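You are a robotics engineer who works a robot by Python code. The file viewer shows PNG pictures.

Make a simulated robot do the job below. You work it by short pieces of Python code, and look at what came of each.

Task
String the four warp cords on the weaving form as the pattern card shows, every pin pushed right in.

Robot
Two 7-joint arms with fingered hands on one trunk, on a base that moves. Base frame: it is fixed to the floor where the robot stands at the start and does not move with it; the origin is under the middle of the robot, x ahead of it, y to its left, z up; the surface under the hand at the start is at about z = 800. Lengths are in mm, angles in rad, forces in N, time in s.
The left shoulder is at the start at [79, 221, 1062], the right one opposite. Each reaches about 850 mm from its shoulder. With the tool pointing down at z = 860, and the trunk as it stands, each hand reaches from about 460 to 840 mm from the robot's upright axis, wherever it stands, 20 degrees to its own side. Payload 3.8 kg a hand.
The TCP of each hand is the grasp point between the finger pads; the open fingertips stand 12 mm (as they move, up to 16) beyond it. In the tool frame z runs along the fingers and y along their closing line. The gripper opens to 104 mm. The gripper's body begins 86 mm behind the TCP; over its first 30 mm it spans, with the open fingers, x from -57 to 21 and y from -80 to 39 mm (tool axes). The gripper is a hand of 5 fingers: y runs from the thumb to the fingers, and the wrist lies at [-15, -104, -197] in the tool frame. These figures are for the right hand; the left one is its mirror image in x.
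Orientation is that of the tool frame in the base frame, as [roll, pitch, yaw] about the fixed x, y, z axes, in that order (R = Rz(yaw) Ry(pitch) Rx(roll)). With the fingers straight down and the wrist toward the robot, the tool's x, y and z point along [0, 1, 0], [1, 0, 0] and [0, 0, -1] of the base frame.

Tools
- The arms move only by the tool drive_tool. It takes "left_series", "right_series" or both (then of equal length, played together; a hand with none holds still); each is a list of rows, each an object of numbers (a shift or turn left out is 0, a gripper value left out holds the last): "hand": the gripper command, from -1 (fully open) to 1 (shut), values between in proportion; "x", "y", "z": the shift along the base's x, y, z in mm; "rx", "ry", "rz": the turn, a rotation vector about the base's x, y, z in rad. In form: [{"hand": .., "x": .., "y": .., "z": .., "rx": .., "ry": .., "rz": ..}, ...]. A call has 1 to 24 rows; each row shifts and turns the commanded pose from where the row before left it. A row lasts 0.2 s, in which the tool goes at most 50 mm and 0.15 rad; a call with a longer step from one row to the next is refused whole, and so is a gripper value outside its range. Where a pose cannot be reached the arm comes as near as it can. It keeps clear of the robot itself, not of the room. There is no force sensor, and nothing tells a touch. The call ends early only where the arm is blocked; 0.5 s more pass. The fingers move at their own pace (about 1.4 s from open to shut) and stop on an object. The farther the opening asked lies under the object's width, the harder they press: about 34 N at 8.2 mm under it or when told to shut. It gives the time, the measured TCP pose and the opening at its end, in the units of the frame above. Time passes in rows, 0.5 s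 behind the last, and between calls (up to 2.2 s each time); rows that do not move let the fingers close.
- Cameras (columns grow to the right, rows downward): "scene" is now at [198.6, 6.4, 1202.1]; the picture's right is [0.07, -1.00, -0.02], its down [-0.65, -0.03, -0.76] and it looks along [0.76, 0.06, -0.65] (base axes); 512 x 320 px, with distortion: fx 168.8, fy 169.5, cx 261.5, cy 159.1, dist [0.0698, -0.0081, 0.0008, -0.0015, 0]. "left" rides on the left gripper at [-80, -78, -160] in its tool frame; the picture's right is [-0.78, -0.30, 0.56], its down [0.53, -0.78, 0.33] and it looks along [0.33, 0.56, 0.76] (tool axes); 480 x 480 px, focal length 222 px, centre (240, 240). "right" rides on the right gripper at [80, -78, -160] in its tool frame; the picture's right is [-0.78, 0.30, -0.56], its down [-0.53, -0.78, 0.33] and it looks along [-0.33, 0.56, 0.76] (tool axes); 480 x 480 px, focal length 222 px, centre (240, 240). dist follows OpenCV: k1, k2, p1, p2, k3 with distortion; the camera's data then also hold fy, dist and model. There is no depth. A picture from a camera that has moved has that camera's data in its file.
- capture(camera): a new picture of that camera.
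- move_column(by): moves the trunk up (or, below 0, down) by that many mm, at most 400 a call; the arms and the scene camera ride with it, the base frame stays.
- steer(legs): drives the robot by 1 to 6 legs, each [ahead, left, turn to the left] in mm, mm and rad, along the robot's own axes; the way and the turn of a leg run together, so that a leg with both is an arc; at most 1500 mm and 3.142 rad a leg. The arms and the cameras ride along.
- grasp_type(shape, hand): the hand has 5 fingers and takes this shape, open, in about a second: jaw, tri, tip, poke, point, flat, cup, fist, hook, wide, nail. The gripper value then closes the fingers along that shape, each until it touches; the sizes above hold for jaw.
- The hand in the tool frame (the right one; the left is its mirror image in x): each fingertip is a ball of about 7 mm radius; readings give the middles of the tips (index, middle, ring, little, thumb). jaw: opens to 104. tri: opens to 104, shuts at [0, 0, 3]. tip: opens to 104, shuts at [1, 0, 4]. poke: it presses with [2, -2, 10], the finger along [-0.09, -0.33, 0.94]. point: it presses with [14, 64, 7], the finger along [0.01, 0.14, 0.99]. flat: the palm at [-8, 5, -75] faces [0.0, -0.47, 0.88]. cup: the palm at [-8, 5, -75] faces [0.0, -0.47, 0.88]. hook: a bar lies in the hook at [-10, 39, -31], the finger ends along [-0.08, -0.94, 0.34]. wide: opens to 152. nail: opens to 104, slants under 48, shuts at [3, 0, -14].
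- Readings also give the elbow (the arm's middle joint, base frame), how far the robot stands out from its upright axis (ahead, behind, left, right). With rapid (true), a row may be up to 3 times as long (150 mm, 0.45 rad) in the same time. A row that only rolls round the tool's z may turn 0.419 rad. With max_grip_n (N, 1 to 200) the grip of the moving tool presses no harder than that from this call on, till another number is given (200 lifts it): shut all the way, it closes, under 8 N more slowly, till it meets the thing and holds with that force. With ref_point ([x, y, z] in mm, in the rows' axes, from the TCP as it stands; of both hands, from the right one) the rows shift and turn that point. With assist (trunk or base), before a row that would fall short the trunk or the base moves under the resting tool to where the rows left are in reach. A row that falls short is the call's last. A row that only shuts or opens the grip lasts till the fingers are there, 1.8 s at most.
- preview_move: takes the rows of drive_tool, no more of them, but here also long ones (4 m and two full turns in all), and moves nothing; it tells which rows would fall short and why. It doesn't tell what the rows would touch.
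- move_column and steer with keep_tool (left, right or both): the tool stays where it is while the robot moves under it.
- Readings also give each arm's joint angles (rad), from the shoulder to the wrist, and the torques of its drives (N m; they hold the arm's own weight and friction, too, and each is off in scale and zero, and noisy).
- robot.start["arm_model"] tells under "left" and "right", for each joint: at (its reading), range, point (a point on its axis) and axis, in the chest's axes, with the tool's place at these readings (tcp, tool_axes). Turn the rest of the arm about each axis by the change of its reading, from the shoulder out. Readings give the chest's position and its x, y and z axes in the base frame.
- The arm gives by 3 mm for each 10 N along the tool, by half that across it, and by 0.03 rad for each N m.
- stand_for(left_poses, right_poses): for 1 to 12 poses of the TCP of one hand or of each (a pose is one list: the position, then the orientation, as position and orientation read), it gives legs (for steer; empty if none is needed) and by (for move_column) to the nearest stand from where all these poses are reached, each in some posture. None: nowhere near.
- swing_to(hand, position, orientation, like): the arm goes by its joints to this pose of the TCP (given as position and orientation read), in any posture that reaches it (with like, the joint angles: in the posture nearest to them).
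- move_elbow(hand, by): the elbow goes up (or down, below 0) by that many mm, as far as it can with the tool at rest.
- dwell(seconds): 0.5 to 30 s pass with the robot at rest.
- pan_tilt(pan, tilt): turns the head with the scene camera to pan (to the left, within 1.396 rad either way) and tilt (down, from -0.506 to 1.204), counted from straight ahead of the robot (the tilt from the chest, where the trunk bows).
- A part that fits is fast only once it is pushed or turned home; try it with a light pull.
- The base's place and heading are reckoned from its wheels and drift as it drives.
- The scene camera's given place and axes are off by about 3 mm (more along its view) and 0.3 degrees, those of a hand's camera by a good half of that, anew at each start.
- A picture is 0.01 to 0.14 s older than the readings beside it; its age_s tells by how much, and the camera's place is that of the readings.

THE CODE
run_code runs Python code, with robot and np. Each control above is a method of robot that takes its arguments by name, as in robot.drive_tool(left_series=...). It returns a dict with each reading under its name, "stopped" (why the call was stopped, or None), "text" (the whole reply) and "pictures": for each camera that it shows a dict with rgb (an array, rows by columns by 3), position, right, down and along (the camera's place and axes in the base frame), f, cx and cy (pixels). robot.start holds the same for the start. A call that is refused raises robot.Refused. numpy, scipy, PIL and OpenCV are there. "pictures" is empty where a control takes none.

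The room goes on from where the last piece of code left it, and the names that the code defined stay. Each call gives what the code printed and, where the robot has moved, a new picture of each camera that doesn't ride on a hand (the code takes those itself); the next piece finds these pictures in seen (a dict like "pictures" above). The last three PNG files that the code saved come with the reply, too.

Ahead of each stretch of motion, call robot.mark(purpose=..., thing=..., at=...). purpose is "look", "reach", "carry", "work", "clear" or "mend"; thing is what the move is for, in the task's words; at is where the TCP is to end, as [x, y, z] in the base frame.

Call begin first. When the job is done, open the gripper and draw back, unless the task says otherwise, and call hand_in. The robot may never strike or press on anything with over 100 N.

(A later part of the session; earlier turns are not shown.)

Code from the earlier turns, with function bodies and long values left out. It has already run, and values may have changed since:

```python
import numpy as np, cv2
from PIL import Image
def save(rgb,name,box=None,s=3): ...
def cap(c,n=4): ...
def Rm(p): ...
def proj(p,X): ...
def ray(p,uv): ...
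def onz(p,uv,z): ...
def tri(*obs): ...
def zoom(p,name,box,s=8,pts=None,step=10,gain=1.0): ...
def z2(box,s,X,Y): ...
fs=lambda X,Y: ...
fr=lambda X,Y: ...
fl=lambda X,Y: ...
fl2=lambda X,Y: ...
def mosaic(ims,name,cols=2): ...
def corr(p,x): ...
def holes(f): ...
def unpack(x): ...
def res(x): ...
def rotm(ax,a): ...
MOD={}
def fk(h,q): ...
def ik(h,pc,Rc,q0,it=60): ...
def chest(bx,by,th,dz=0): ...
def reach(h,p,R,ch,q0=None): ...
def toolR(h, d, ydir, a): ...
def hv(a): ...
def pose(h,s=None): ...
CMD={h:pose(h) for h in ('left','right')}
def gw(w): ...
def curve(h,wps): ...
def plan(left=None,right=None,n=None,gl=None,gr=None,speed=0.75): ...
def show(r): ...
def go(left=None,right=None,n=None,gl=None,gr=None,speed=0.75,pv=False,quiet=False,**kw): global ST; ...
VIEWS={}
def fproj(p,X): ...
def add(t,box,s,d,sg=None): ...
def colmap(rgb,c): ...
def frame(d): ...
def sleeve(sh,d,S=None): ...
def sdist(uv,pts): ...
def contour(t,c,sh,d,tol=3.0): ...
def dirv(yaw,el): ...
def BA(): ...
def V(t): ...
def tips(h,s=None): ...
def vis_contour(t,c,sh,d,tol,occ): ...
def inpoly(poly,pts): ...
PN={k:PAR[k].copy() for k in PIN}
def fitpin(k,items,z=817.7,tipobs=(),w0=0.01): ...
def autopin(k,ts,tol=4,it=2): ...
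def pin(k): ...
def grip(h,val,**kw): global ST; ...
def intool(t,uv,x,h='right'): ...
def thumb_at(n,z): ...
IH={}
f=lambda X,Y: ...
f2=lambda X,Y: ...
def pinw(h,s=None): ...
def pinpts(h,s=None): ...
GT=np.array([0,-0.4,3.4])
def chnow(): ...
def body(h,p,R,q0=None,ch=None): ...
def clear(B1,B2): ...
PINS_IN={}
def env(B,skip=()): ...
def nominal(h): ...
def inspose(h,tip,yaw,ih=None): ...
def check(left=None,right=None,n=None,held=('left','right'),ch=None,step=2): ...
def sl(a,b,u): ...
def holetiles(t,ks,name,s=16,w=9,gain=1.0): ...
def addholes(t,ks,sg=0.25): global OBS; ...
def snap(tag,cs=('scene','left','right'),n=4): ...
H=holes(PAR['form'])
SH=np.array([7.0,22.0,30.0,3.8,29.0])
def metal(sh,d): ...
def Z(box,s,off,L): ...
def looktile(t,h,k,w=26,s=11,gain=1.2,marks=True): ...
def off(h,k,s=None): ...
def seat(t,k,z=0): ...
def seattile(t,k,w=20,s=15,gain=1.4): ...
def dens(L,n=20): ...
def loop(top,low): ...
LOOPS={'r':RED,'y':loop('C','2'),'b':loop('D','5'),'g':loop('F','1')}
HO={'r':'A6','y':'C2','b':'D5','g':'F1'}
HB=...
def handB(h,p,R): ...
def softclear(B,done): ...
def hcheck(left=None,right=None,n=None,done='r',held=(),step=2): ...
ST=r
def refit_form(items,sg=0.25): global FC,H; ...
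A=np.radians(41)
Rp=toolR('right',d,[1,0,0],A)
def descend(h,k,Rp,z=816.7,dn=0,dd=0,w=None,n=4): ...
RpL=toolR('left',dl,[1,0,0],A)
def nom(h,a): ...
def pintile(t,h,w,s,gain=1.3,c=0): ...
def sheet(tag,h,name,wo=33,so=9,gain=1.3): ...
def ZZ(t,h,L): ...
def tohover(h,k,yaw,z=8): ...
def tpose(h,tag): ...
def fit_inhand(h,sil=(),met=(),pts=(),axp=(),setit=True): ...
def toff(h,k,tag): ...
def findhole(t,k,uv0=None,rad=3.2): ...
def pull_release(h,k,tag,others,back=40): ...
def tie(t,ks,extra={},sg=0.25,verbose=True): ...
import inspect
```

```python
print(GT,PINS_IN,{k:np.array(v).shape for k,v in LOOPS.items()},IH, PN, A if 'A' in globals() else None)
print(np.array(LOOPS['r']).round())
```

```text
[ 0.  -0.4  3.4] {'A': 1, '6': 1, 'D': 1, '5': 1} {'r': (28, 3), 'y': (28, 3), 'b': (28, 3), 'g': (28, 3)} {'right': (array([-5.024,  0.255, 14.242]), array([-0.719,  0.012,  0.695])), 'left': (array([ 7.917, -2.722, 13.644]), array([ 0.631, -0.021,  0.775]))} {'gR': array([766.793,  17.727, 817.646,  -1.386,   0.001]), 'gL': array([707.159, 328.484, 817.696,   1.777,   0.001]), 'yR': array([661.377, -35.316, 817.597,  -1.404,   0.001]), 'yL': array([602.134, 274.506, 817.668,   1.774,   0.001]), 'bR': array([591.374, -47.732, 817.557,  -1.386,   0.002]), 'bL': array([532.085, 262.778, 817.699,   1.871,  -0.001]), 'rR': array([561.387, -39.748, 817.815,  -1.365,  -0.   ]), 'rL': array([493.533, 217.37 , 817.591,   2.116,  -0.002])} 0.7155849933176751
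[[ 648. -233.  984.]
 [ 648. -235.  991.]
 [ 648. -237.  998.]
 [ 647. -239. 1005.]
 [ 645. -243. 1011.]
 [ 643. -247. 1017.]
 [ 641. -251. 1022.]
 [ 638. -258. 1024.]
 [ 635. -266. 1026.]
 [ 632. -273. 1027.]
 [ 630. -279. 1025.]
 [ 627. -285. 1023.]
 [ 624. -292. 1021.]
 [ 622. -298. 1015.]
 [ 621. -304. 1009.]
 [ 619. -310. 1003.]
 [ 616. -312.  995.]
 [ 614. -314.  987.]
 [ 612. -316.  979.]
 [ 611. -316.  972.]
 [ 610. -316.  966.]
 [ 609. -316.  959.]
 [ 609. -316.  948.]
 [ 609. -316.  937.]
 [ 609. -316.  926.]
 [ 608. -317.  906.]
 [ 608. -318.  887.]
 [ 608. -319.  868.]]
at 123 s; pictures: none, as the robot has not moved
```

```python
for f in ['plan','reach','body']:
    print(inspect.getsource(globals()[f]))
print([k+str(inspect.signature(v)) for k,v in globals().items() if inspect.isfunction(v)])
mosaic([zoom(VIEWS['62L'],None,(220,200,420,400),3,pts=fproj(V('62L'),LOOPS['b'])),zoom(VIEWS['62R'],None,(0,90,240,330),3,pts=fproj(V('62R'),LOOPS['b'])),zoom(VIEWS['62S'],None,(350,90,450,210),6,pts=fproj(V('62S'),LOOPS['b']))],'a.png',cols=3)
```

```text
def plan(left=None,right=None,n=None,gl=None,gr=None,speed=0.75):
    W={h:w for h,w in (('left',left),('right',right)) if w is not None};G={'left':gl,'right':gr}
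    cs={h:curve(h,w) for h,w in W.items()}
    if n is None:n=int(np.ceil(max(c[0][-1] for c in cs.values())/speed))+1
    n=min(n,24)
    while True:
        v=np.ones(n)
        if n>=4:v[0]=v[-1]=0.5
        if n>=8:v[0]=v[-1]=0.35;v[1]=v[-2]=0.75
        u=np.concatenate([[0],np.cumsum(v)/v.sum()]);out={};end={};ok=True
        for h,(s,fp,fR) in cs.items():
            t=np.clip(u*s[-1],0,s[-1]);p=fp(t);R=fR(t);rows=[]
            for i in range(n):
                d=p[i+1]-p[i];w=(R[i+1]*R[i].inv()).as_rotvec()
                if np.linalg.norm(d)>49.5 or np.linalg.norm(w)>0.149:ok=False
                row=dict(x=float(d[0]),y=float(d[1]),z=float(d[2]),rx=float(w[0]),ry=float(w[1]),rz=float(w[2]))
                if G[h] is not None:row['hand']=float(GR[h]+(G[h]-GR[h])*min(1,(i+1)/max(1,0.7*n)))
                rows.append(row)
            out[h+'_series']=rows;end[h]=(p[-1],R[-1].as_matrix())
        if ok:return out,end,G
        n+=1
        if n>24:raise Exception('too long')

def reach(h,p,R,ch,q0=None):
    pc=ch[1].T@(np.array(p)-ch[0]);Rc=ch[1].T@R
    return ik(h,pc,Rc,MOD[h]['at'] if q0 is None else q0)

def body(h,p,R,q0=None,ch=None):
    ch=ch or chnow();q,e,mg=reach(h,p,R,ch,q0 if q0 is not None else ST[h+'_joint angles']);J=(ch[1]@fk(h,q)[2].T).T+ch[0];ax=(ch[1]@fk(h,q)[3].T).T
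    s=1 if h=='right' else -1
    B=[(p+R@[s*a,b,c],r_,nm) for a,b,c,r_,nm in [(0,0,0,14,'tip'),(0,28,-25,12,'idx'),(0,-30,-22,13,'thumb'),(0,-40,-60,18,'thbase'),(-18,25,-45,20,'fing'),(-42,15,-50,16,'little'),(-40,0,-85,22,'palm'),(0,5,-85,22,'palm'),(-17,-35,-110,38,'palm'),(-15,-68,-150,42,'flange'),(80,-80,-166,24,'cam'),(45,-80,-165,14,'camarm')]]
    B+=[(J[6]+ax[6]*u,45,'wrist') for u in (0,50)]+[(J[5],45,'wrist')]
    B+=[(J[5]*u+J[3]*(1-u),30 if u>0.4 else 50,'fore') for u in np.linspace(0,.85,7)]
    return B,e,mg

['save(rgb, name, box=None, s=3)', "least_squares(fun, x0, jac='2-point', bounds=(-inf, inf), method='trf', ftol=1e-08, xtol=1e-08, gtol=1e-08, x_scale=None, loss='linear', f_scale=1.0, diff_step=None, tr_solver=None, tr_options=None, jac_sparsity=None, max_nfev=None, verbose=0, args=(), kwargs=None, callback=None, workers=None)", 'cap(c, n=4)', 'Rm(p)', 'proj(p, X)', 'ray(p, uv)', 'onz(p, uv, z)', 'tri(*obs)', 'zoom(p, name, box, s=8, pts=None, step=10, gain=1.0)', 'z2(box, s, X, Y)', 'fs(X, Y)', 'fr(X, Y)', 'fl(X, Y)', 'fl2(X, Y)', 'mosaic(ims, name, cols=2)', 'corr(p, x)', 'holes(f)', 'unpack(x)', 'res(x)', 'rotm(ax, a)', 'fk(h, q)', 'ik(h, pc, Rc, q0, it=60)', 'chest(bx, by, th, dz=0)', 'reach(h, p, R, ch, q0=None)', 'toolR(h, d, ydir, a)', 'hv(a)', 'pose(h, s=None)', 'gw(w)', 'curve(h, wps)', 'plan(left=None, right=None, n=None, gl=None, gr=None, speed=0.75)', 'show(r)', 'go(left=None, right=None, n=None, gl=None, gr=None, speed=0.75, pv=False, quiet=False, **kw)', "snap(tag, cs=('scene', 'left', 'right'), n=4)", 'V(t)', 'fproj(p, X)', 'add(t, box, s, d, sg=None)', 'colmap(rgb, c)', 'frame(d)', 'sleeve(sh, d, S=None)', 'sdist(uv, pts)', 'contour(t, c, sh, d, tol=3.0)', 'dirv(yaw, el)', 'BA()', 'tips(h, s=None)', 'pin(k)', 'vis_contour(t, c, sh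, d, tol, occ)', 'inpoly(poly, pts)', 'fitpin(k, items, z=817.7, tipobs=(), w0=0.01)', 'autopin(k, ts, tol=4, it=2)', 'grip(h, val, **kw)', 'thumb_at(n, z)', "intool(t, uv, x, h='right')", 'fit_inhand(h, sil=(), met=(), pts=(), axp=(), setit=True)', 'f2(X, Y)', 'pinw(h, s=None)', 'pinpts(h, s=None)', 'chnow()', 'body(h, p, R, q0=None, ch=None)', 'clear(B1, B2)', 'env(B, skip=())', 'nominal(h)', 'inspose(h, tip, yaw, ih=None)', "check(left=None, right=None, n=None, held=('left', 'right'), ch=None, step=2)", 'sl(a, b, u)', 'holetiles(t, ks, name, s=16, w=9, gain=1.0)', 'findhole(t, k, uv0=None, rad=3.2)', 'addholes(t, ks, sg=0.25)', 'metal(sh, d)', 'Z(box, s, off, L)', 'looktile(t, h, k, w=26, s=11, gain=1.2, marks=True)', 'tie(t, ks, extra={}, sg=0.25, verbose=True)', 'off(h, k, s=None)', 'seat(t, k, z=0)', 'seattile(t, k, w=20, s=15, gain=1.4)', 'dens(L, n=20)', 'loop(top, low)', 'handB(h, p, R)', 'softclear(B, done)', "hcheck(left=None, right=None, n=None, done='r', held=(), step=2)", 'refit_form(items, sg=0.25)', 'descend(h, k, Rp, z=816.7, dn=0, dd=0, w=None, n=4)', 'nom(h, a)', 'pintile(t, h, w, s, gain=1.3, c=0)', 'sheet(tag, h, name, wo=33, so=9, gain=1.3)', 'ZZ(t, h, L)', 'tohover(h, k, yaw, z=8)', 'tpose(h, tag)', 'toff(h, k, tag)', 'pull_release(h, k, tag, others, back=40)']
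at 123 s; pictures: none, as the robot has not moved
```

```python
mosaic([zoom(VIEWS['62L'],None,(220,200,420,400),3,pts=fproj(V('62L'),LOOPS['b'])),zoom(VIEWS['62R'],None,(0,90,240,330),3,pts=fproj(V('62R'),LOOPS['b'])),zoom(VIEWS['62S'],None,(350,90,450,210),6,pts=fproj(V('62S'),LOOPS['b']))],'loopb.png',cols=3)
print(HB,HO)
```

```text
[(0, 11, 3, 7, 'itip'), (0, -12, 2, 8, 'ttip'), (0, 22, -14, 9, 'idip'), (2, 34, -36, 10, 'ipip'), (4, 24, -60, 10, 'iprox'), (0, -25, -20, 11, 'thumb'), (0, -35, -45, 13, 'thumb2'), (0, -45, -70, 18, 'thbase'), (-9, 12, -33, 9, 'mid'), (-14, 32, -40, 10, 'midp'), (-25, 8, -42, 9, 'ring'), (-30, 30, -45, 10, 'ringp'), (-38, 8, -48, 9, 'lit'), (-47, 26, -53, 10, 'litp'), (-40, 0, -85, 20, 'palm'), (0, 5, -85, 20, 'palm'), (-17, -35, -110, 36, 'palm'), (-15, -68, -150, 42, 'flange'), (-15, -104, -197, 48, 'wrist'), (80, -80, -166, 24, 'cam'), (45, -80, -165, 14, 'camarm')] {'r': 'A6', 'y': 'C2', 'b': 'D5', 'g': 'F1'}
at 123 s; pictures: none, as the robot has not moved
```

```python
mosaic([zoom(VIEWS['62L'],None,(220,200,420,400),3,pts=fproj(V('62L'),LOOPS['b'])),zoom(VIEWS['62R'],None,(0,90,240,330),3,pts=fproj(V('62R'),LOOPS['b']))],'a.png')
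zoom(VIEWS['62S'],'b.png',(350,90,450,210),6,pts=fproj(V('62S'),LOOPS['b']));
```

```text
at 123 s; pictures: a.png, b.png
```

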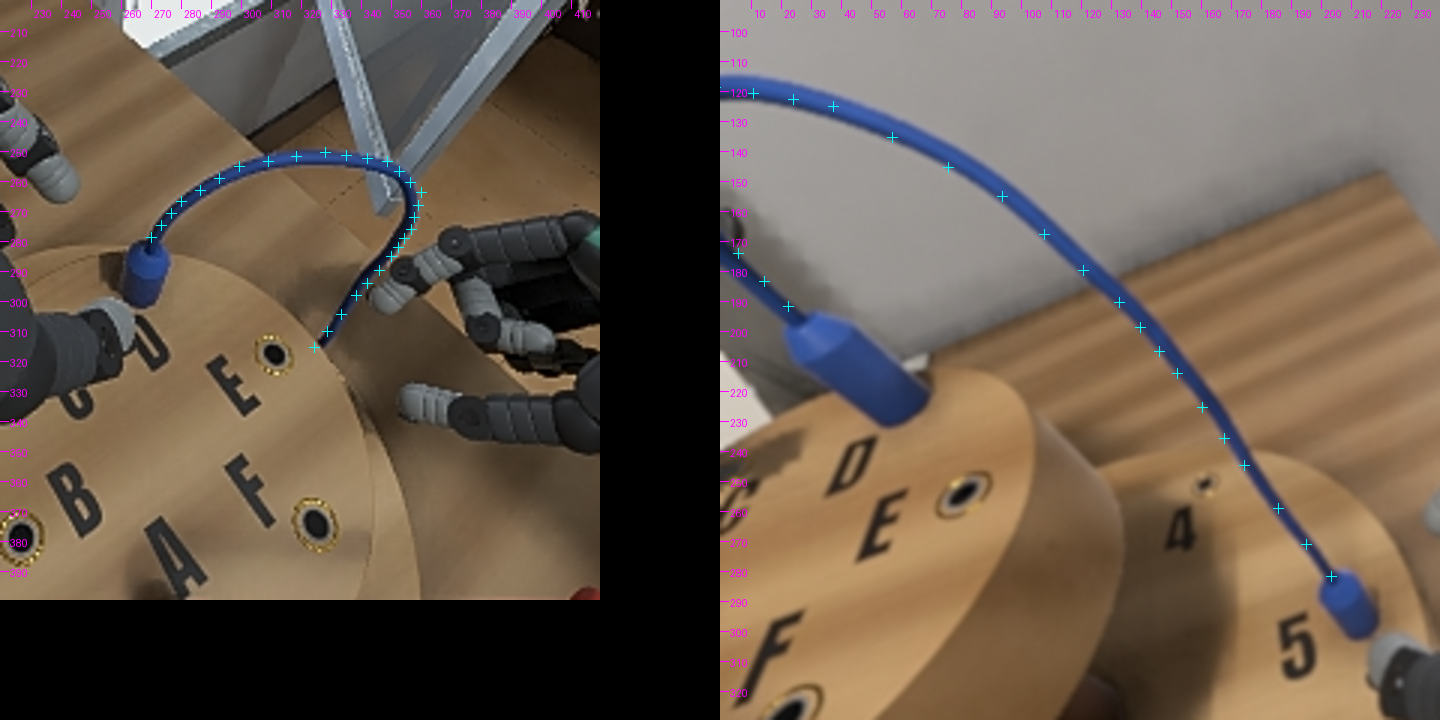

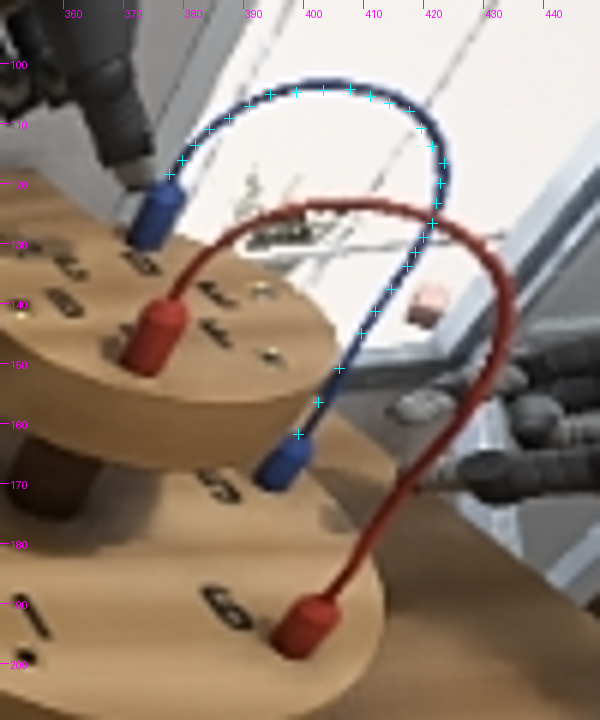

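```python
print(RpL.round(3),Rp.round(3),np.degrees(np.arcsin(RpL[:,2]@pin('bL')[1])))
autopin('yR',['62S']);autopin('yL',['62S'])
g,d=pin('yR');Rp=toolR('right',d,[1,0,0],A);ph=g+[0,0,22]-Rp@GT
gl_,dl=pin('yL');RpL=toolR('left',dl,[1,0,0],A);phl=gl_+[0,0,40]-RpL@GT
R0=CMD['right'][1];L0=CMD['left'][1]
WR=[([625,-430,915],sl(R0,Rp,.1)),([520,-370,925],sl(R0,Rp,.3)),([505,-230,915],sl(R0,Rp,.6)),([590,-80,880],sl(R0,Rp,.9)),(ph,Rp)]
WL=[([735,-190,1040],sl(L0,RpL,.05)),([680,0,1020],sl(L0,RpL,.4)),([620,210,920],sl(L0,RpL,.85)),(phl,RpL)]
hcheck(WL,WR,24,done='rb',step=1)
```

```text
[[-0.193  0.967 -0.168]
 [ 0.73   0.256  0.634]
 [ 0.656  0.    -0.755]] [[-0.139  0.983  0.12 ]
 [ 0.742  0.184 -0.645]
 [-0.656  0.    -0.755]] 40.95761109861417
yR [661.175 -32.821 817.721  -1.332  -0.001] moved [-0.201  2.495  0.124  0.072 -0.002] rms 1.14
yR [661.486 -34.977 817.712  -1.341  -0.   ] moved [ 0.311 -2.156 -0.009 -0.01   0.001] rms 0.88
yL [601.736 272.878 817.719   1.801   0.   ] moved [-0.397 -1.628  0.051  0.026 -0.001] rms 1.09
yL [601.312 274.527 817.715   1.809   0.   ] moved [-0.424  1.649 -0.005  0.008 -0.   ] rms 0.81
 0 | l [ 742. -238. 1009.] m0.39 (22, 'itip', 'pinD') (28, 'itip', 'b') | r [ 681. -401.  889.] m0.59 (32, 'itip', 'pin5') (38, 'itip', 'b') (189, 'ttip', 'ttip') 
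 1 | l [ 740. -222. 1024.] m0.43 (41, 'itip', 'pinD') (46, 'itip', 'b') | r [ 664. -416.  899.] m0.51 (54, 'itip', 'pin5') (59, 'itip', 'b') (220, 'ttip', 'ttip') 
 2 | l [ 737. -201. 1038.] m0.48 (67, 'itip', 'pinD') (71, 'itip', 'b') | r [ 641. -428.  911.] m0.47 (79, 'ttip', 'low') (82, 'itip', 'b') (256, 'ttip', 'ttip') 
 3 | l [ 733. -178. 1040.] m0.54 (79, 'ttip', 'top') (91, 'ttip', 'r') | r [ 616. -429.  916.] m0.46 (90, 'ttip', 'low') (96, 'ttip', 'r') (283, 'ttip', 'itip') 
 4 | l [ 727. -153. 1039.] m0.59 (84, 'ttip', 'top') (104, 'ttip', 'r') | r [ 586. -421.  920.] m0.40 (93, 'ttip', 'pin6') (94, 'ttip', 'r') (298, 'cam', 'cam') 
 5 | l [ 720. -128. 1037.] m0.64 (94, 'ttip', 'top') (120, 'ttip', 'r') | r [ 555. -405.  923.] m0.27 (91, 'itip', 'pin6') (91, 'itip', 'r') (298, 'cam', 'cam') 
 6 | l [ 712. -102. 1035.] m0.70 (109, 'ttip', 'top') (139, 'ttip', 'r') | r [ 530. -386.  925.] m0.14 (90, 'itip', 'pin6') (89, 'itip', 'r') (293, 'cam', 'cam') 
 7 | l [ 704.  -76. 1032.] m0.68 (127, 'ttip', 'top') (159, 'ttip', 'r') | r [ 519. -367.  925.] m0.05 (87, 'itip', 'pin6') (83, 'idip', 'r') (282, 'cam', 'cam') 
 8 | l [ 696.  -50. 1028.] m0.63 (146, 'itip', 'top') (181, 'ttip', 'r') | r [ 515. -347.  924.] m0.00 X (82, 'itip', 'pin6') (70, 'ipip', 'r') (267, 'cam', 'cam') 
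 9 | l [ 688.  -25. 1024.] m0.59 (168, 'itip', 'top') (203, 'ttip', 'r') | r [ 511. -324.  923.] m0.00 X (80, 'itip', 'pin6') (61, 'ipip', 'r') (250, 'cam', 'cam') 
10 | l [ 680.   -0. 1020.] m0.55 (185, 'itip', 'table') (226, 'ttip', 'r') | r [ 508. -298.  921.] m0.00 X (83, 'itip', 'pin6') (62, 'ipip', 'r') (233, 'cam', 'cam') 
11 | l [ 673.   24. 1015.] m0.51 (179, 'itip', 'table') (240, 'cam', 'r') | r [ 506. -272.  919.] m0.00 X (83, 'ipip', 'top') (70, 'midp', 'r') (216, 'cam', 'cam') 
12 | l [ 666.   49. 1008.] m0.47 (172, 'itip', 'table') (242, 'cam', 'r') | r [ 505. -246.  917.] m0.00 X (82, 'ipip', 'top') (80, 'ringp', 'r') (200, 'cam', 'cam') 
13 | l [659.  73. 999.] m0.44 (163, 'itip', 'table') (245, 'cam', 'r') | r [ 506. -221.  914.] m0.00 X (83, 'itip', 'low') (79, 'wrist', 'r') (185, 'cam', 'cam') 
14 | l [652.  98. 989.] m0.40 (153, 'itip', 'table') (247, 'cam', 'r') | r [ 512. -196.  910.] m0.00 X (80, 'itip', 'low') (92, 'wrist', 'r') (165, 'cam', 'wrist') 
15 | l [645. 122. 977.] m0.37 (142, 'itip', 'table') (249, 'cam', 'r') | r [ 524. -170.  905.] m0.00 X (75, 'itip', 'low') (99, 'litp', 'r') (138, 'cam', 'wrist') 
16 | l [639. 145. 964.] m0.34 (129, 'itip', 'table') (252, 'cam', 'r') | r [ 540. -144.  899.] m0.03 (71, 'itip', 'low') (98, 'litp', 'r') (121, 'cam', 'wrist') 
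17 | l [632. 167. 951.] m0.31 (116, 'itip', 'table') (257, 'cam', 'r') | r [ 559. -118.  893.] m0.00 X (68, 'itip', 'low') (108, 'litp', 'r') (88, 'cam', 'wrist') 
18 | l [626. 188. 937.] m0.27 (101, 'itip', 'table') (262, 'cam', 'r') | r [578. -95. 885.] m0.00 X (50, 'ttip', 'table') (126, 'litp', 'r') (57, 'cam', 'flange') 
19 | l [621. 208. 922.] m0.24 (87, 'itip', 'table') (268, 'cam', 'r') | r [595. -74. 878.] m0.00 X (42, 'ttip', 'table') (118, 'wrist', 'r') (27, 'cam', 'flange') 
20 | l [615. 226. 905.] m0.21 (70, 'itip', 'table') (275, 'cam', 'r') | r [614. -55. 868.] m0.00 X (33, 'ttip', 'table') (98, 'wrist', 'r') (1, 'cam', 'flange') 
21 | l [611. 242. 885.] m0.18 (50, 'itip', 'table') (284, 'cam', 'r') | r [634. -37. 856.] m0.00 X (21, 'ttip', 'table') (75, 'wrist', 'r') (-21, 'cam', 'flange') 
22 | l [607. 254. 868.] m0.15 (34, 'ttip', 'table') (292, 'cam', 'r') | r [650. -25. 847.] m0.00 X (12, 'ttip', 'table') (59, 'wrist', 'r') (-36, 'wrist', 'wrist') 
23 | l [606. 259. 860.] m0.14 (26, 'ttip', 'table') (297, 'cam', 'r') | r [658. -19. 842.] m0.00 X (8, 'ttip', 'table') (52, 'wrist', 'r') (-45, 'wrist', 'wrist')
at 123 s; pictures: none, as the robot has not moved
```

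```python
PN['yR'][:]=[661.377,-35.316,817.597,-1.404,0];PN['yL'][:]=[602.134,274.506,817.668,1.774,0]
g,d=pin('yR');Rp=toolR('right',d,[1,0,0],A);ph=g+[0,0,22]-Rp@GT
gl_,dl=pin('yL');RpL=toolR('left',dl,[1,0,0],A);RwL=toolR('left',dl,[1,0,0],np.radians(10));pwl=gl_+[0,40,80]
WR=[([640,-430,915],sl(R0,Rp,.1)),([550,-380,930],sl(R0,Rp,.3)),([535,-230,920],sl(R0,Rp,.6)),([600,-80,880],sl(R0,Rp,.9)),(ph,Rp)]
WL=[([735,-190,1040],sl(L0,RwL,.05)),([690,20,1020],sl(L0,RwL,.4)),([625,240,940],sl(L0,RwL,.85)),(pwl,RwL)]
hcheck(WL,WR,24,done='rb',step=1)
go(WL,WR,24,pv=True)
print(MOD['right']['at'],ST['right_joint angles'],[j['range'] for j in robot.start['arm_model']['right']['joints']] if 'joints' in robot.start['arm_model']['right'] else robot.start['arm_model']['right'])
for q0 in (None,ST['right_joint angles']):print(reach('right',ph,Rp,chnow(),q0))
```

```text
0 | l [ 741. -238. 1009.] m0.40 (22, 'itip', 'pinD') (28, 'itip', 'b') | r [ 683. -401.  889.] m0.59 (32, 'itip', 'pin5') (38, 'itip', 'b') (189, 'ttip', 'ttip') 
 1 | l [ 739. -222. 1024.] m0.44 (42, 'itip', 'pinD') (47, 'itip', 'b') | r [ 668. -417.  900.] m0.52 (53, 'itip', 'pin5') (58, 'itip', 'b') (220, 'ttip', 'ttip') 
 2 | l [ 736. -199. 1038.] m0.50 (68, 'itip', 'pinD') (72, 'itip', 'b') | r [ 649. -429.  912.] m0.48 (76, 'itip', 'pin5') (78, 'itip', 'b') (255, 'ttip', 'ttip') 
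 3 | l [ 733. -175. 1040.] m0.56 (79, 'ttip', 'top') (93, 'ttip', 'r') | r [ 627. -428.  918.] m0.49 (89, 'ttip', 'low') (93, 'itip', 'b') (279, 'ttip', 'ttip') 
 4 | l [ 728. -150. 1039.] m0.63 (85, 'ttip', 'top') (107, 'ttip', 'r') | r [ 599. -419.  924.] m0.43 (90, 'ttip', 'pin6') (90, 'ttip', 'r') (298, 'cam', 'cam') 
 5 | l [ 723. -124. 1037.] m0.70 (97, 'ttip', 'top') (125, 'ttip', 'r') | r [ 573. -405.  928.] m0.31 (87, 'ttip', 'pin6') (85, 'itip', 'r') (299, 'cam', 'cam') 
 6 | l [ 717.  -97. 1035.] m0.77 (113, 'ttip', 'top') (146, 'ttip', 'r') | r [ 554. -388.  930.] m0.20 (81, 'itip', 'pin6') (77, 'itip', 'r') (297, 'cam', 'cam') 
 7 | l [ 711.  -69. 1032.] m0.77 (132, 'ttip', 'top') (168, 'ttip', 'r') | r [ 548. -371.  930.] m0.13 (73, 'itip', 'pin6') (66, 'itip', 'r') (289, 'cam', 'cam') 
 8 | l [ 705.  -42. 1029.] m0.74 (154, 'ttip', 'top') (191, 'ttip', 'r') | r [ 544. -350.  929.] m0.06 (64, 'itip', 'pin6') (50, 'ipip', 'r') (278, 'cam', 'cam') 
 9 | l [ 699.  -15. 1025.] m0.72 (177, 'ttip', 'top') (215, 'ttip', 'r') | r [ 540. -325.  928.] m0.00 X (59, 'itip', 'pin6') (34, 'ipip', 'r') (264, 'cam', 'cam') 
10 | l [ 692.   11. 1021.] m0.69 (185, 'ringp', 'card') (239, 'ttip', 'r') | r [ 538. -299.  926.] m0.00 X (61, 'itip', 'pin6') (33, 'ipip', 'r') (249, 'cam', 'cam') 
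11 | l [ 686.   37. 1017.] m0.67 (182, 'itip', 'table') (263, 'ttip', 'r') | r [ 536. -271.  924.] m0.00 X (54, 'ipip', 'top') (44, 'midp', 'r') (233, 'cam', 'cam') 
12 | l [ 679.   62. 1011.] m0.64 (176, 'itip', 'table') (287, 'ttip', 'r') | r [ 535. -244.  921.] m0.00 X (52, 'ipip', 'top') (55, 'litp', 'r') (218, 'cam', 'cam') 
13 | l [ 672.   88. 1004.] m0.60 (169, 'itip', 'table') (311, 'ttip', 'r') | r [ 536. -219.  919.] m0.00 X (56, 'ipip', 'top') (70, 'litp', 'r') (204, 'cam', 'cam') 
14 | l [664. 113. 996.] m0.55 (161, 'itip', 'table') (323, 'cam', 'r') | r [ 540. -194.  914.] m0.00 X (59, 'ringp', 'top') (76, 'ringp', 'r') (188, 'cam', 'cam') 
15 | l [657. 138. 987.] m0.51 (152, 'itip', 'table') (332, 'cam', 'r') | r [ 550. -168.  909.] m0.03 (61, 'ringp', 'top') (75, 'litp', 'r') (171, 'cam', 'cam') 
16 | l [649. 163. 977.] m0.46 (142, 'itip', 'table') (342, 'cam', 'r') | r [ 562. -143.  902.] m0.06 (64, 'itip', 'low') (82, 'litp', 'r') (154, 'cam', 'cam') 
17 | l [642. 187. 966.] m0.42 (131, 'itip', 'table') (352, 'cam', 'r') | r [ 576. -118.  894.] m0.00 X (62, 'itip', 'low') (99, 'litp', 'r') (138, 'cam', 'cam') 
18 | l [634. 211. 955.] m0.38 (120, 'itip', 'table') (363, 'cam', 'r') | r [590. -95. 886.] m0.00 X (51, 'ttip', 'table') (121, 'litp', 'r') (116, 'cam', 'wrist') 
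19 | l [627. 234. 943.] m0.35 (108, 'itip', 'table') (373, 'cam', 'r') | r [604. -74. 877.] m0.00 X (42, 'ttip', 'table') (106, 'wrist', 'r') (93, 'cam', 'wrist') 
20 | l [620. 256. 931.] m0.32 (96, 'itip', 'table') (384, 'cam', 'r') | r [620. -55. 867.] m0.00 X (32, 'ttip', 'table') (86, 'wrist', 'r') (74, 'cam', 'wrist') 
21 | l [613. 278. 916.] m0.29 (81, 'itip', 'table') (393, 'cam', 'r') | r [638. -37. 856.] m0.00 X (21, 'ttip', 'table') (65, 'wrist', 'r') (55, 'cam', 'wrist') 
22 | l [607. 294. 903.] m0.27 (68, 'itip', 'table') (400, 'cam', 'r') | r [652. -25. 847.] m0.00 X (12, 'ttip', 'table') (50, 'wrist', 'r') (43, 'cam', 'wrist') 
23 | l [605. 301. 898.] m0.26 (63, 'ttip', 'table') (403, 'cam', 'r') | r [659. -19. 842.] m0.00 X (8, 'ttip', 'table') (43, 'wrist', 'r') (38, 'cam', 'wrist') 
24 rows right hand would fall short: row 11, 12, 13, 14, 15 (row 11: joint 4 at its end (1 is at the shoulder); short by 28.0 mm and 0.087 rad; another posture of the arm reaches the last pose; with assist the robot looks for a place from which the rows are in reach)
left fingertips at the last pose, as now bent (base frame): [[629.0, 306.0, 893.0], [602.0, 301.0, 945.0], [596.0, 314.0, 956.0], [593.0, 324.0, 965.0], [582.0, 296.0, 894.0]]
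right fingertips at the last pose, as now bent (base frame): [[684.0, -18.0, 839.0], [653.0, 4.0, 884.0], [651.0, -3.0, 901.0], [651.0, -7.0, 913.0], [637.0, -25.0, 840.0]]
[ 1.762  0.856 -0.853  1.886 -1.951  1.835 -2.325] [1.604, 1.628, -1.557, 1.827, -1.344, 0.368, -2.363] {'at': [1.76208, 0.85626, -0.85347, 1.88583, -1.95145, 1.83452, -2.32495], 'range': [[-1.15192, 2.96706], [-0.40143, 2.56563], [-2.56563, 2.56563], [0.03491, 2.51327], [-2.86234, 2.86234], [-2.00713, 2.00713], [-3.00197, 3.00197]], 'point': [[39.6, -152.1, 0.2], [39.6, -221.1, 0.2], [96.0, -287.3, 11.1], [240.3, -427.1, 58.9], [284.7, -370.0, 140.5], [332.2, -213.1, 291.7], [375.0, -213.1, 257.1]], 'axis': [[0.0, -1.0, 0.0], [0.1904, 0.0, -0.9817], [0.6433, -0.7554, 0.1247], [-0.631, -0.4308, 0.6452], [0.2129, 0.7035, 0.678], [-0.4583, 0.6848, -0.5667], [0.7776, 0.0001, -0.6288]], 'slides': [False, False, False, False, False, False, False], 'tcp': [481.4, -198.1, 125.7], 'tool_axes': [[0.0, 1.0, 0.0001], [0.9701, -0.0001, 0.2426], [0.2426, 0.0001, -0.9701]]}
(array([ 2.141,  0.013, -2.073,  1.624, -2.044,  1.575, -1.905]), np.float64(8.015115097100392e-16), np.float64(0.4140111255508091))
(array([ 2.141,  0.013, -2.073,  1.624, -2.044,  1.575, -1.905]), np.float64(7.149489876712227e-16), np.float64(0.41401114081773094))
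at 123 s; pictures: scene
```

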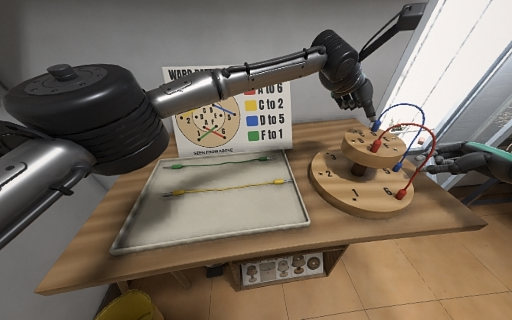

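```python
WR=[([672,-420,950],sl(R0,Rp,.08)),([650,-375,1055],sl(R0,Rp,.25)),([640,-255,1085],sl(R0,Rp,.45)),([640,-110,1010],sl(R0,Rp,.7)),([654,-35,890],sl(R0,Rp,.93)),(ph,Rp)]
pwl=gl_+[0,50,80]
WL=[([735,-190,1040],sl(L0,RwL,.05)),([690,40,1020],sl(L0,RwL,.4)),([625,260,940],sl(L0,RwL,.85)),(pwl,RwL)]
hcheck(WL,WR,24,done='rb',step=1)
go(WL,WR,24,pv=True)
```

```text
0 | l [ 741. -238. 1009.] m0.40 (22, 'itip', 'pinD') (28, 'itip', 'b') | r [ 686. -399.  893.] m0.61 (30, 'itip', 'pin5') (35, 'itip', 'b') (185, 'ttip', 'ttip') 
 1 | l [ 739. -221. 1024.] m0.44 (43, 'itip', 'pinD') (47, 'itip', 'b') | r [ 681. -411.  913.] m0.58 (50, 'itip', 'pin5') (49, 'itip', 'b') (206, 'ttip', 'ttip') 
 2 | l [ 736. -198. 1039.] m0.50 (69, 'itip', 'pinD') (73, 'itip', 'b') | r [ 674. -419.  941.] m0.57 (74, 'itip', 'pin5') (59, 'itip', 'b') (228, 'ttip', 'ttip') 
 3 | l [ 733. -174. 1040.] m0.57 (80, 'ttip', 'top') (94, 'ttip', 'r') | r [ 668. -418.  969.] m0.60 (89, 'ttip', 'top') (61, 'itip', 'b') (241, 'ttip', 'ttip') 
 4 | l [ 728. -148. 1039.] m0.63 (86, 'ttip', 'top') (109, 'ttip', 'r') | r [ 661. -409. 1001.] m0.63 (93, 'ttip', 'top') (61, 'itip', 'b') (251, 'ttip', 'ttip') 
 5 | l [ 724. -121. 1037.] m0.71 (99, 'ttip', 'top') (128, 'ttip', 'r') | r [ 655. -395. 1031.] m0.61 (101, 'ttip', 'top') (63, 'itip', 'b') (247, 'cam', 'cam') 
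 6 | l [ 718.  -93. 1035.] m0.78 (116, 'ttip', 'top') (149, 'ttip', 'r') | r [ 651. -378. 1052.] m0.58 (109, 'ttip', 'top') (68, 'itip', 'b') (240, 'cam', 'cam') 
 7 | l [ 713.  -65. 1033.] m0.77 (136, 'ttip', 'top') (172, 'ttip', 'r') | r [ 647. -358. 1064.] m0.55 (111, 'ttip', 'top') (64, 'ttip', 'r') (230, 'cam', 'cam') 
 8 | l [ 707.  -37. 1030.] m0.75 (159, 'ttip', 'top') (196, 'ttip', 'r') | r [ 644. -329. 1074.] m0.51 (105, 'ttip', 'pinA') (50, 'ttip', 'r') (211, 'cam', 'cam') 
 9 | l [ 701.   -9. 1027.] m0.73 (181, 'ringp', 'card') (221, 'ttip', 'r') | r [ 641. -296. 1081.] m0.48 (90, 'ttip', 'pinA') (44, 'ttip', 'r') (189, 'cam', 'cam') 
10 | l [ 695.   18. 1023.] m0.71 (182, 'ringp', 'card') (246, 'ttip', 'r') | r [ 640. -264. 1085.] m0.47 (81, 'ttip', 'pinA') (45, 'ttip', 'r') (167, 'cam', 'cam') 
11 | l [ 689.   44. 1019.] m0.69 (183, 'ringp', 'card') (270, 'ttip', 'r') | r [ 640. -235. 1083.] m0.46 (76, 'ttip', 'pinA') (51, 'ttip', 'r') (146, 'cam', 'cam') 
12 | l [ 683.   70. 1015.] m0.66 (180, 'itip', 'table') (295, 'ttip', 'r') | r [ 640. -206. 1074.] m0.46 (71, 'ttip', 'pinA') (59, 'itip', 'r') (122, 'cam', 'cam') 
13 | l [ 676.   97. 1008.] m0.61 (173, 'itip', 'table') (320, 'ttip', 'r') | r [ 640. -177. 1060.] m0.44 (72, 'itip', 'pinA') (71, 'itip', 'r') (99, 'cam', 'cam') 
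14 | l [ 668.  123. 1001.] m0.57 (165, 'itip', 'table') (337, 'cam', 'r') | r [ 640. -150. 1042.] m0.43 (81, 'itip', 'pinA') (86, 'itip', 'r') (78, 'cam', 'cam') 
15 | l [661. 149. 992.] m0.52 (157, 'itip', 'table') (347, 'cam', 'r') | r [ 640. -125. 1023.] m0.42 (89, 'itip', 'top') (100, 'litp', 'r') (62, 'cam', 'cam') 
16 | l [653. 174. 982.] m0.48 (147, 'itip', 'table') (358, 'cam', 'r') | r [ 640. -104. 1005.] m0.42 (93, 'itip', 'top') (111, 'litp', 'r') (52, 'cam', 'cam') 
17 | l [645. 199. 971.] m0.44 (136, 'itip', 'table') (368, 'cam', 'r') | r [642. -86. 983.] m0.43 (101, 'itip', 'top') (125, 'litp', 'r') (46, 'cam', 'cam') 
18 | l [638. 223. 960.] m0.40 (124, 'itip', 'table') (379, 'cam', 'r') | r [645. -69. 957.] m0.44 (114, 'itip', 'top') (140, 'litp', 'r') (48, 'cam', 'cam') 
19 | l [630. 246. 948.] m0.37 (112, 'itip', 'table') (389, 'cam', 'r') | r [649. -53. 930.] m0.44 (94, 'ttip', 'table') (157, 'litp', 'r') (57, 'cam', 'cam') 
20 | l [622. 269. 935.] m0.34 (100, 'itip', 'table') (398, 'cam', 'r') | r [653. -40. 902.] m0.45 (66, 'ttip', 'table') (170, 'fore', 'r') (59, 'cam', 'wrist') 
21 | l [614. 289. 918.] m0.30 (83, 'itip', 'table') (405, 'cam', 'r') | r [656. -29. 874.] m0.44 (39, 'ttip', 'table') (165, 'fore', 'r') (51, 'cam', 'wrist') 
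22 | l [608. 304. 904.] m0.28 (69, 'itip', 'table') (410, 'cam', 'r') | r [658. -22. 852.] m0.44 (18, 'ttip', 'table') (160, 'fore', 'r') (48, 'cam', 'wrist') 
23 | l [605. 311. 898.] m0.27 (63, 'ttip', 'table') (413, 'cam', 'r') | r [659. -19. 842.] m0.41 (8, 'ttip', 'table') (157, 'fore', 'r') (48, 'cam', 'wrist') 
24 rows every row is in reach
left fingertips at the last pose, as now bent (base frame): [[629.0, 316.0, 893.0], [602.0, 311.0, 945.0], [596.0, 324.0, 956.0], [593.0, 334.0, 965.0], [582.0, 307.0, 894.0]]
right fingertips at the last pose, as now bent (base frame): [[684.0, -18.0, 839.0], [653.0, 4.0, 884.0], [651.0, -3.0, 901.0], [651.0, -7.0, 913.0], [637.0, -25.0, 840.0]]
at 123 s; pictures: scene
```

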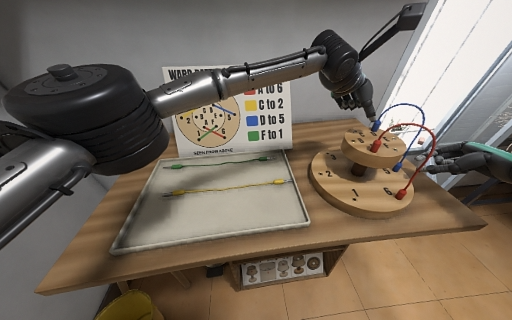

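```python
robot.mark(purpose='reach',thing='yellow cord: its two pins',at=list(ph))
r=go(WL,WR,24,gl=gw(22),gr=gw(22))
snap('63')
autopin('yR',['63R','63S']);autopin('yL',['63L','63S'])
def pintile2(t,k,w=30,s=10,gain=1.3):
    sh=PN[k][:3];d=dirv(*PN[k][3:]);c=fproj(V(t),sh)[0]
    return zoom(VIEWS[t],None,(c[0]-w,c[1]-w,c[0]+w,c[1]+w),s,pts=fproj(V(t),np.vstack([sleeve(sh,d)[::3],sh+d*SH[4]])),gain=gain)
mosaic([pintile2('63R','yR'),pintile2('63L','yL')],'a.png')
```

```text
t 128.1 stopped None
left [606.5 310.5 896.7] err [ 1.5 -0.3 -1. ] [ 0.003 -0.    -0.003] w 20.7 idx [0.6, 19.1, 3.5] th [-0.6, -19.1, 3.5] q [2.053, 1.4, -1.744, 2.246, 1.002, -1.408, 1.03] tq [9.0, -2.48, 6.79, -0.22, -0.57, 0.18, -0.05]
right [660.5 -20.6 844.4] err [ 1.4 -1.4  2.2] [0.003 0.003 0.002] w 20.0 idx [1.0, 18.1, 4.3] th [-0.2, -18.8, 2.8] q [1.906, 0.12, -1.845, 1.634, -2.297, 1.756, -2.033] tq [14.7, 0.84, 7.48, -1.14, -0.99, 0.33, 0.2]
chest [151.2, -9.3, 1076.0] base [111.7, -8.0, -0.003]
yR [660.437 -32.995 817.971  -1.359  -0.001] moved [-0.94   2.321  0.374  0.045 -0.001] rms 1.93
yR [660.588 -33.293 817.931  -1.357  -0.001] moved [ 0.152 -0.299 -0.04   0.003  0.   ] rms 1.49
yL [600.45  273.313 817.908   1.756  -0.002] moved [-1.684 -1.193  0.24  -0.018 -0.002] rms 1.04
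yL [600.337 273.569 817.885   1.763  -0.002] moved [-0.113  0.256 -0.023  0.006  0.   ] rms 0.65
at 128 s; pictures: scene, a.png
```

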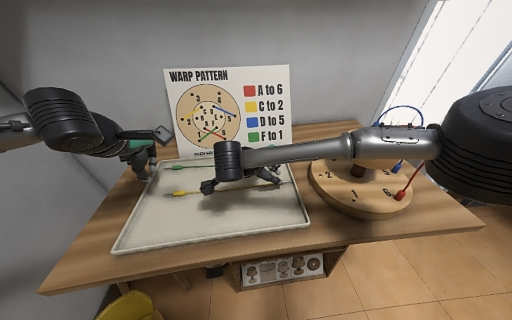

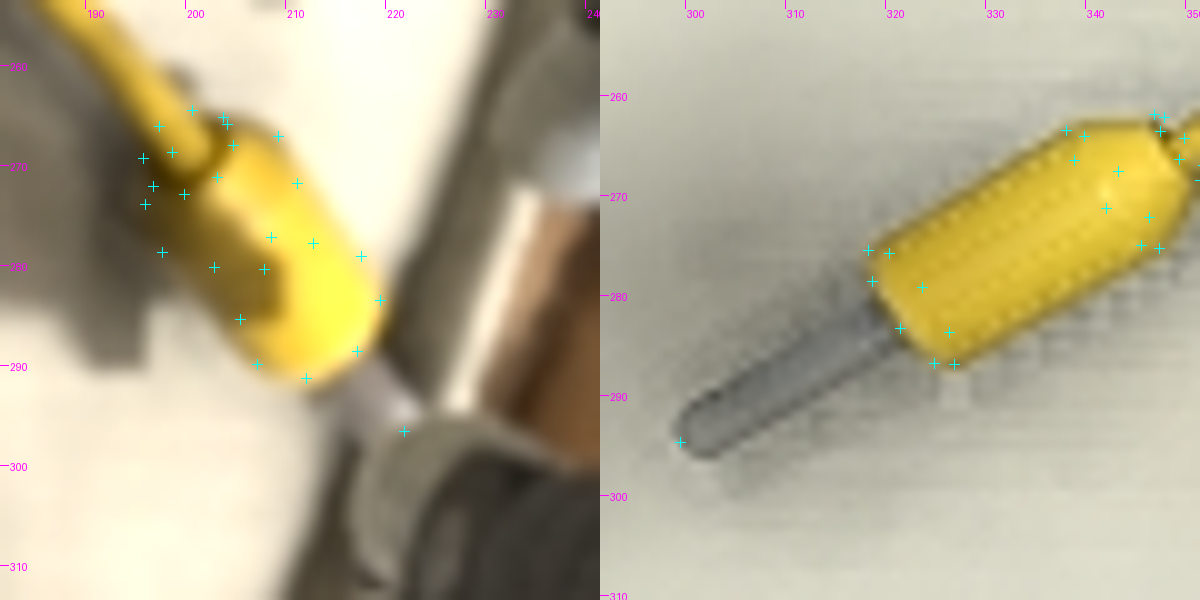

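```python
c=fproj(V('63R'),PN['yR'][:3])[0];b=(int(c[0]-30),int(c[1]-30));print(b)
q=np.array(Z(b,10,(0,0),[(275,134),(305,172),(335,212),(365,255),(386,302),(372,345),(305,392),(262,377),(235,345),(200,295),(172,258),(240,117)]))
fitpin('yR',[('63R',q)])
print(fproj(V('63L'),PN['yR'][:3]))
mosaic([pintile2('63R','yR'),zoom(VIEWS['63R'],None,(90,150,330,390),3,pts=fproj(V('63R'),[PN['yR'][:3]+dirv(*PN['yR'][3:])*u for u in (-60,-31,0,30)]))],'a.png')
```

```text
(182, 254)
yR [660.589 -35.316 817.717  -1.407   0.001] moved [ 0.    -2.022 -0.214 -0.05   0.001] rms 0.24
[[1057.064 -148.293]]
at 128 s; pictures: a.png
```

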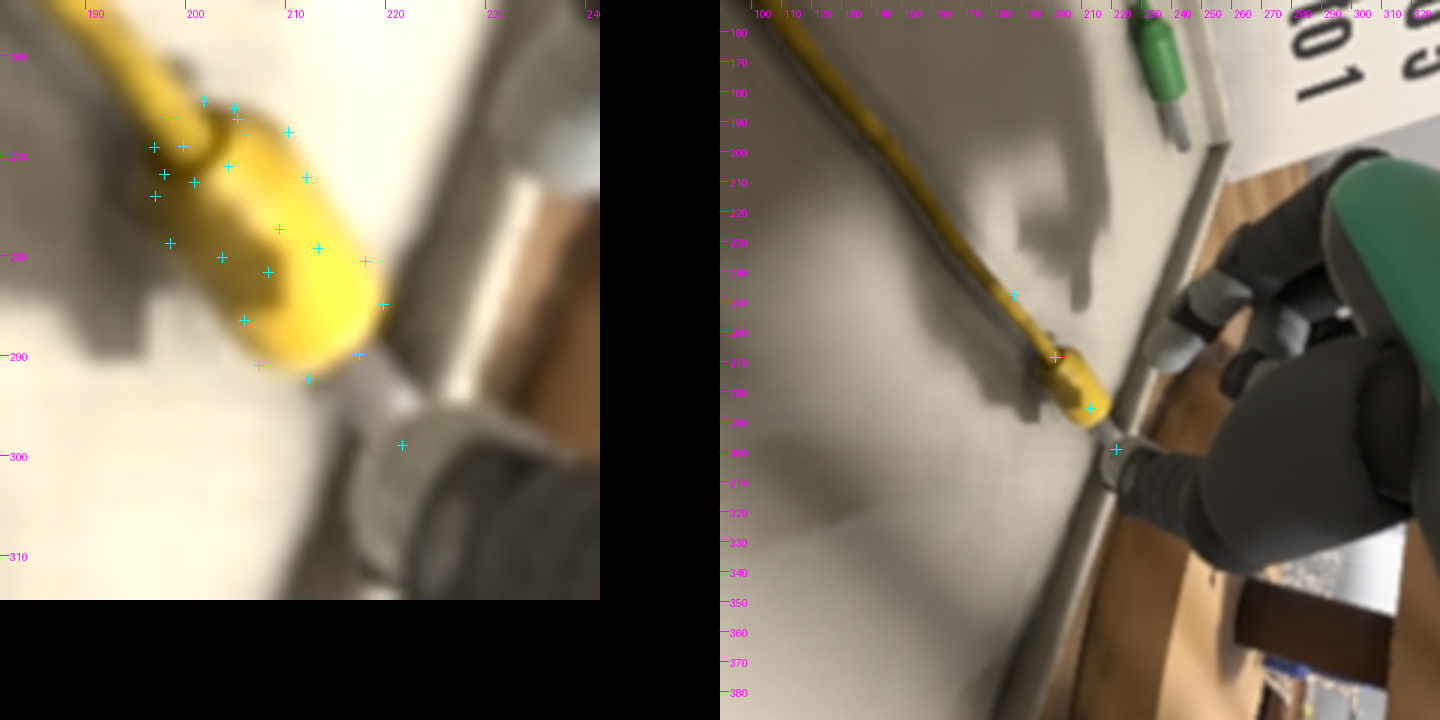

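```python
g,d=pin('yR');Rp=toolR('right',d,[1,0,0],A)
robot.mark(purpose='reach',thing='yellow cord: right pin',at=list(g))
descend('right','yR',Rp,z=816.7,dd=-1.2)
snap('64',('right',))
pintile2('64R','yR',w=36,s=10).save('a.png')
```

```text
t 129.1 stopped None
left [606.7 310.5 896.8] err [ 1.7 -0.3 -0.9] [ 0.003 -0.    -0.003] w 20.7 idx [0.6, 19.1, 3.5] th [-0.6, -19.1, 3.5] q [2.053, 1.4, -1.744, 2.246, 1.002, -1.408, 1.031] tq [9.0, -1.88, 6.88, 0.02, -0.61, 0.28, -0.07]
right [656.9 -16.5 819.3] err [0.2 0.2 0. ] [0.003 0.003 0.003] w 20.0 idx [1.0, 18.1, 4.3] th [-0.2, -18.8, 2.8] q [1.869, 0.096, -1.88, 1.611, -2.321, 1.737, -2.0] tq [14.18, -0.08, 6.95, -1.33, -1.01, 0.43, 0.2]
chest [151.3, -9.1, 1076.0] base [111.7, -8.0, -0.003]
tips z [815.342 817.362] n [ 17.525 -19.369] along [-3.167 -3.128]
at 129 s; pictures: scene, a.png
```

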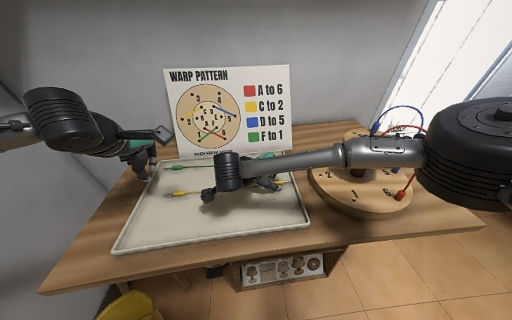

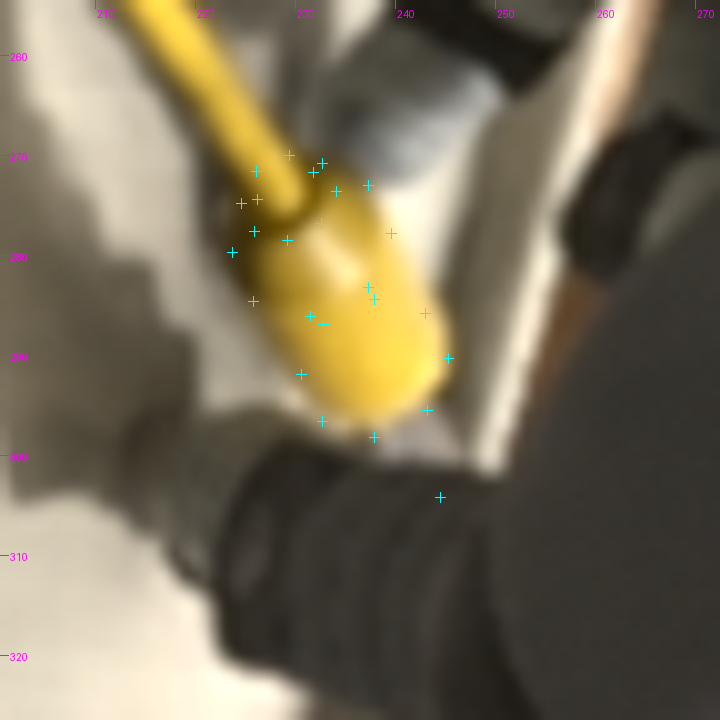

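```python
grip('right',1,max_grip_n=15)
snap('65',('right',))
pintile2('65R','yR',w=36,s=10).save('a.png')
gl_,dl=pin('yL');back=PN['yL'][:3]-dl*32
Rr=toolR('right',-dl,[1,0,0],np.radians(-20));pr=back-dl*244;pr[2]=868
RpL=toolR('left',dl,[1,0,0],A);phl=gl_+[0,0,22]-RpL@GT
IH['right']=nom('right',41)
p0,R0=CMD['right'];L0=CMD['left'][1]
WR=[(p0+[0,3,22],R0),((p0+pr)/2+[0,5,20],sl(R0,Rr,.4)),(pr,Rr)]
print(pr,np.linalg.norm(p0+R0@(IH['right'][0]-32*IH['right'][1])-back),np.linalg.norm(pr+Rr@(IH['right'][0]-32*IH['right'][1])-back))
hcheck(None,WR,done='rb',held=('right',))
```

```text
t 130.4 stopped None
left [606.5 310.3 896.9] err [ 1.5 -0.5 -0.8] [ 0.003 -0.    -0.003] w 20.7 idx [0.6, 19.1, 3.5] th [-0.6, -19.1, 3.5] q [2.053, 1.4, -1.744, 2.246, 1.002, -1.408, 1.031] tq [8.62, -2.07, 6.8, -0.09, -0.64, 0.27, -0.07]
right [657.9 -17.4 820.8] err [ 1.2 -0.7  1.5] [-0.004  0.001 -0.001] w 10.0 idx [2.6, 11.5, 4.3] th [-1.5, -12.0, 2.9] q [1.869, 0.091, -1.88, 1.604, -2.32, 1.744, -1.998] tq [12.76, -0.76, 6.43, -0.83, -0.49, 0.11, 0.21]
chest [151.0, -9.4, 1076.0] base [111.7, -8.0, -0.003]
[652.927   2.625 868.   ] 247.91940630150032 242.3521556663595
 0 | l [605. 311. 898.] m0.27 (63, 'ttip', 'table') (413, 'cam', 'r') | r [657. -15. 834.] m0.39 (0, 'ttip', 'table') (156, 'fore', 'r') (47, 'cam', 'wrist') 
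 2 | l [605. 311. 898.] m0.27 (63, 'ttip', 'table') (413, 'cam', 'r') | r [656.  -8. 855.] m0.51 (17, 'pin', 'table') (152, 'fore', 'r') (55, 'cam', 'wrist') 
 4 | l [605. 311. 898.] m0.27 (63, 'ttip', 'table') (413, 'cam', 'r') | r [655.  -3. 863.] m0.61 (16, 'pin', 'table') (136, 'fore', 'r') (46, 'cam', 'cam') 
 6 | l [605. 311. 898.] m0.27 (63, 'ttip', 'table') (413, 'cam', 'r') | r [654.   0. 866.] m0.67 (11, 'pin', 'table') (117, 'fore', 'r') (63, 'cam', 'cam') 
 8 | l [605. 311. 898.] m0.27 (63, 'ttip', 'table') (413, 'cam', 'r') | r [653.   2. 867.] m0.61 (6, 'pin', 'table') (106, 'fore', 'r') (96, 'cam', 'cam') 
10 | l [605. 311. 898.] m0.27 (63, 'ttip', 'table') (413, 'cam', 'r') | r [653.   3. 868.] m0.58 (2, 'pin', 'table') (106, 'fore', 'r') (130, 'cam', 'cam') 
11 | l [605. 311. 898.] m0.27 (63, 'ttip', 'table') (413, 'cam', 'r') | r [653.   3. 868.] m0.57 (1, 'pin', 'table') (104, 'fore', 'r') (137, 'cam', 'cam')
at 130 s; pictures: scene, a.png
```

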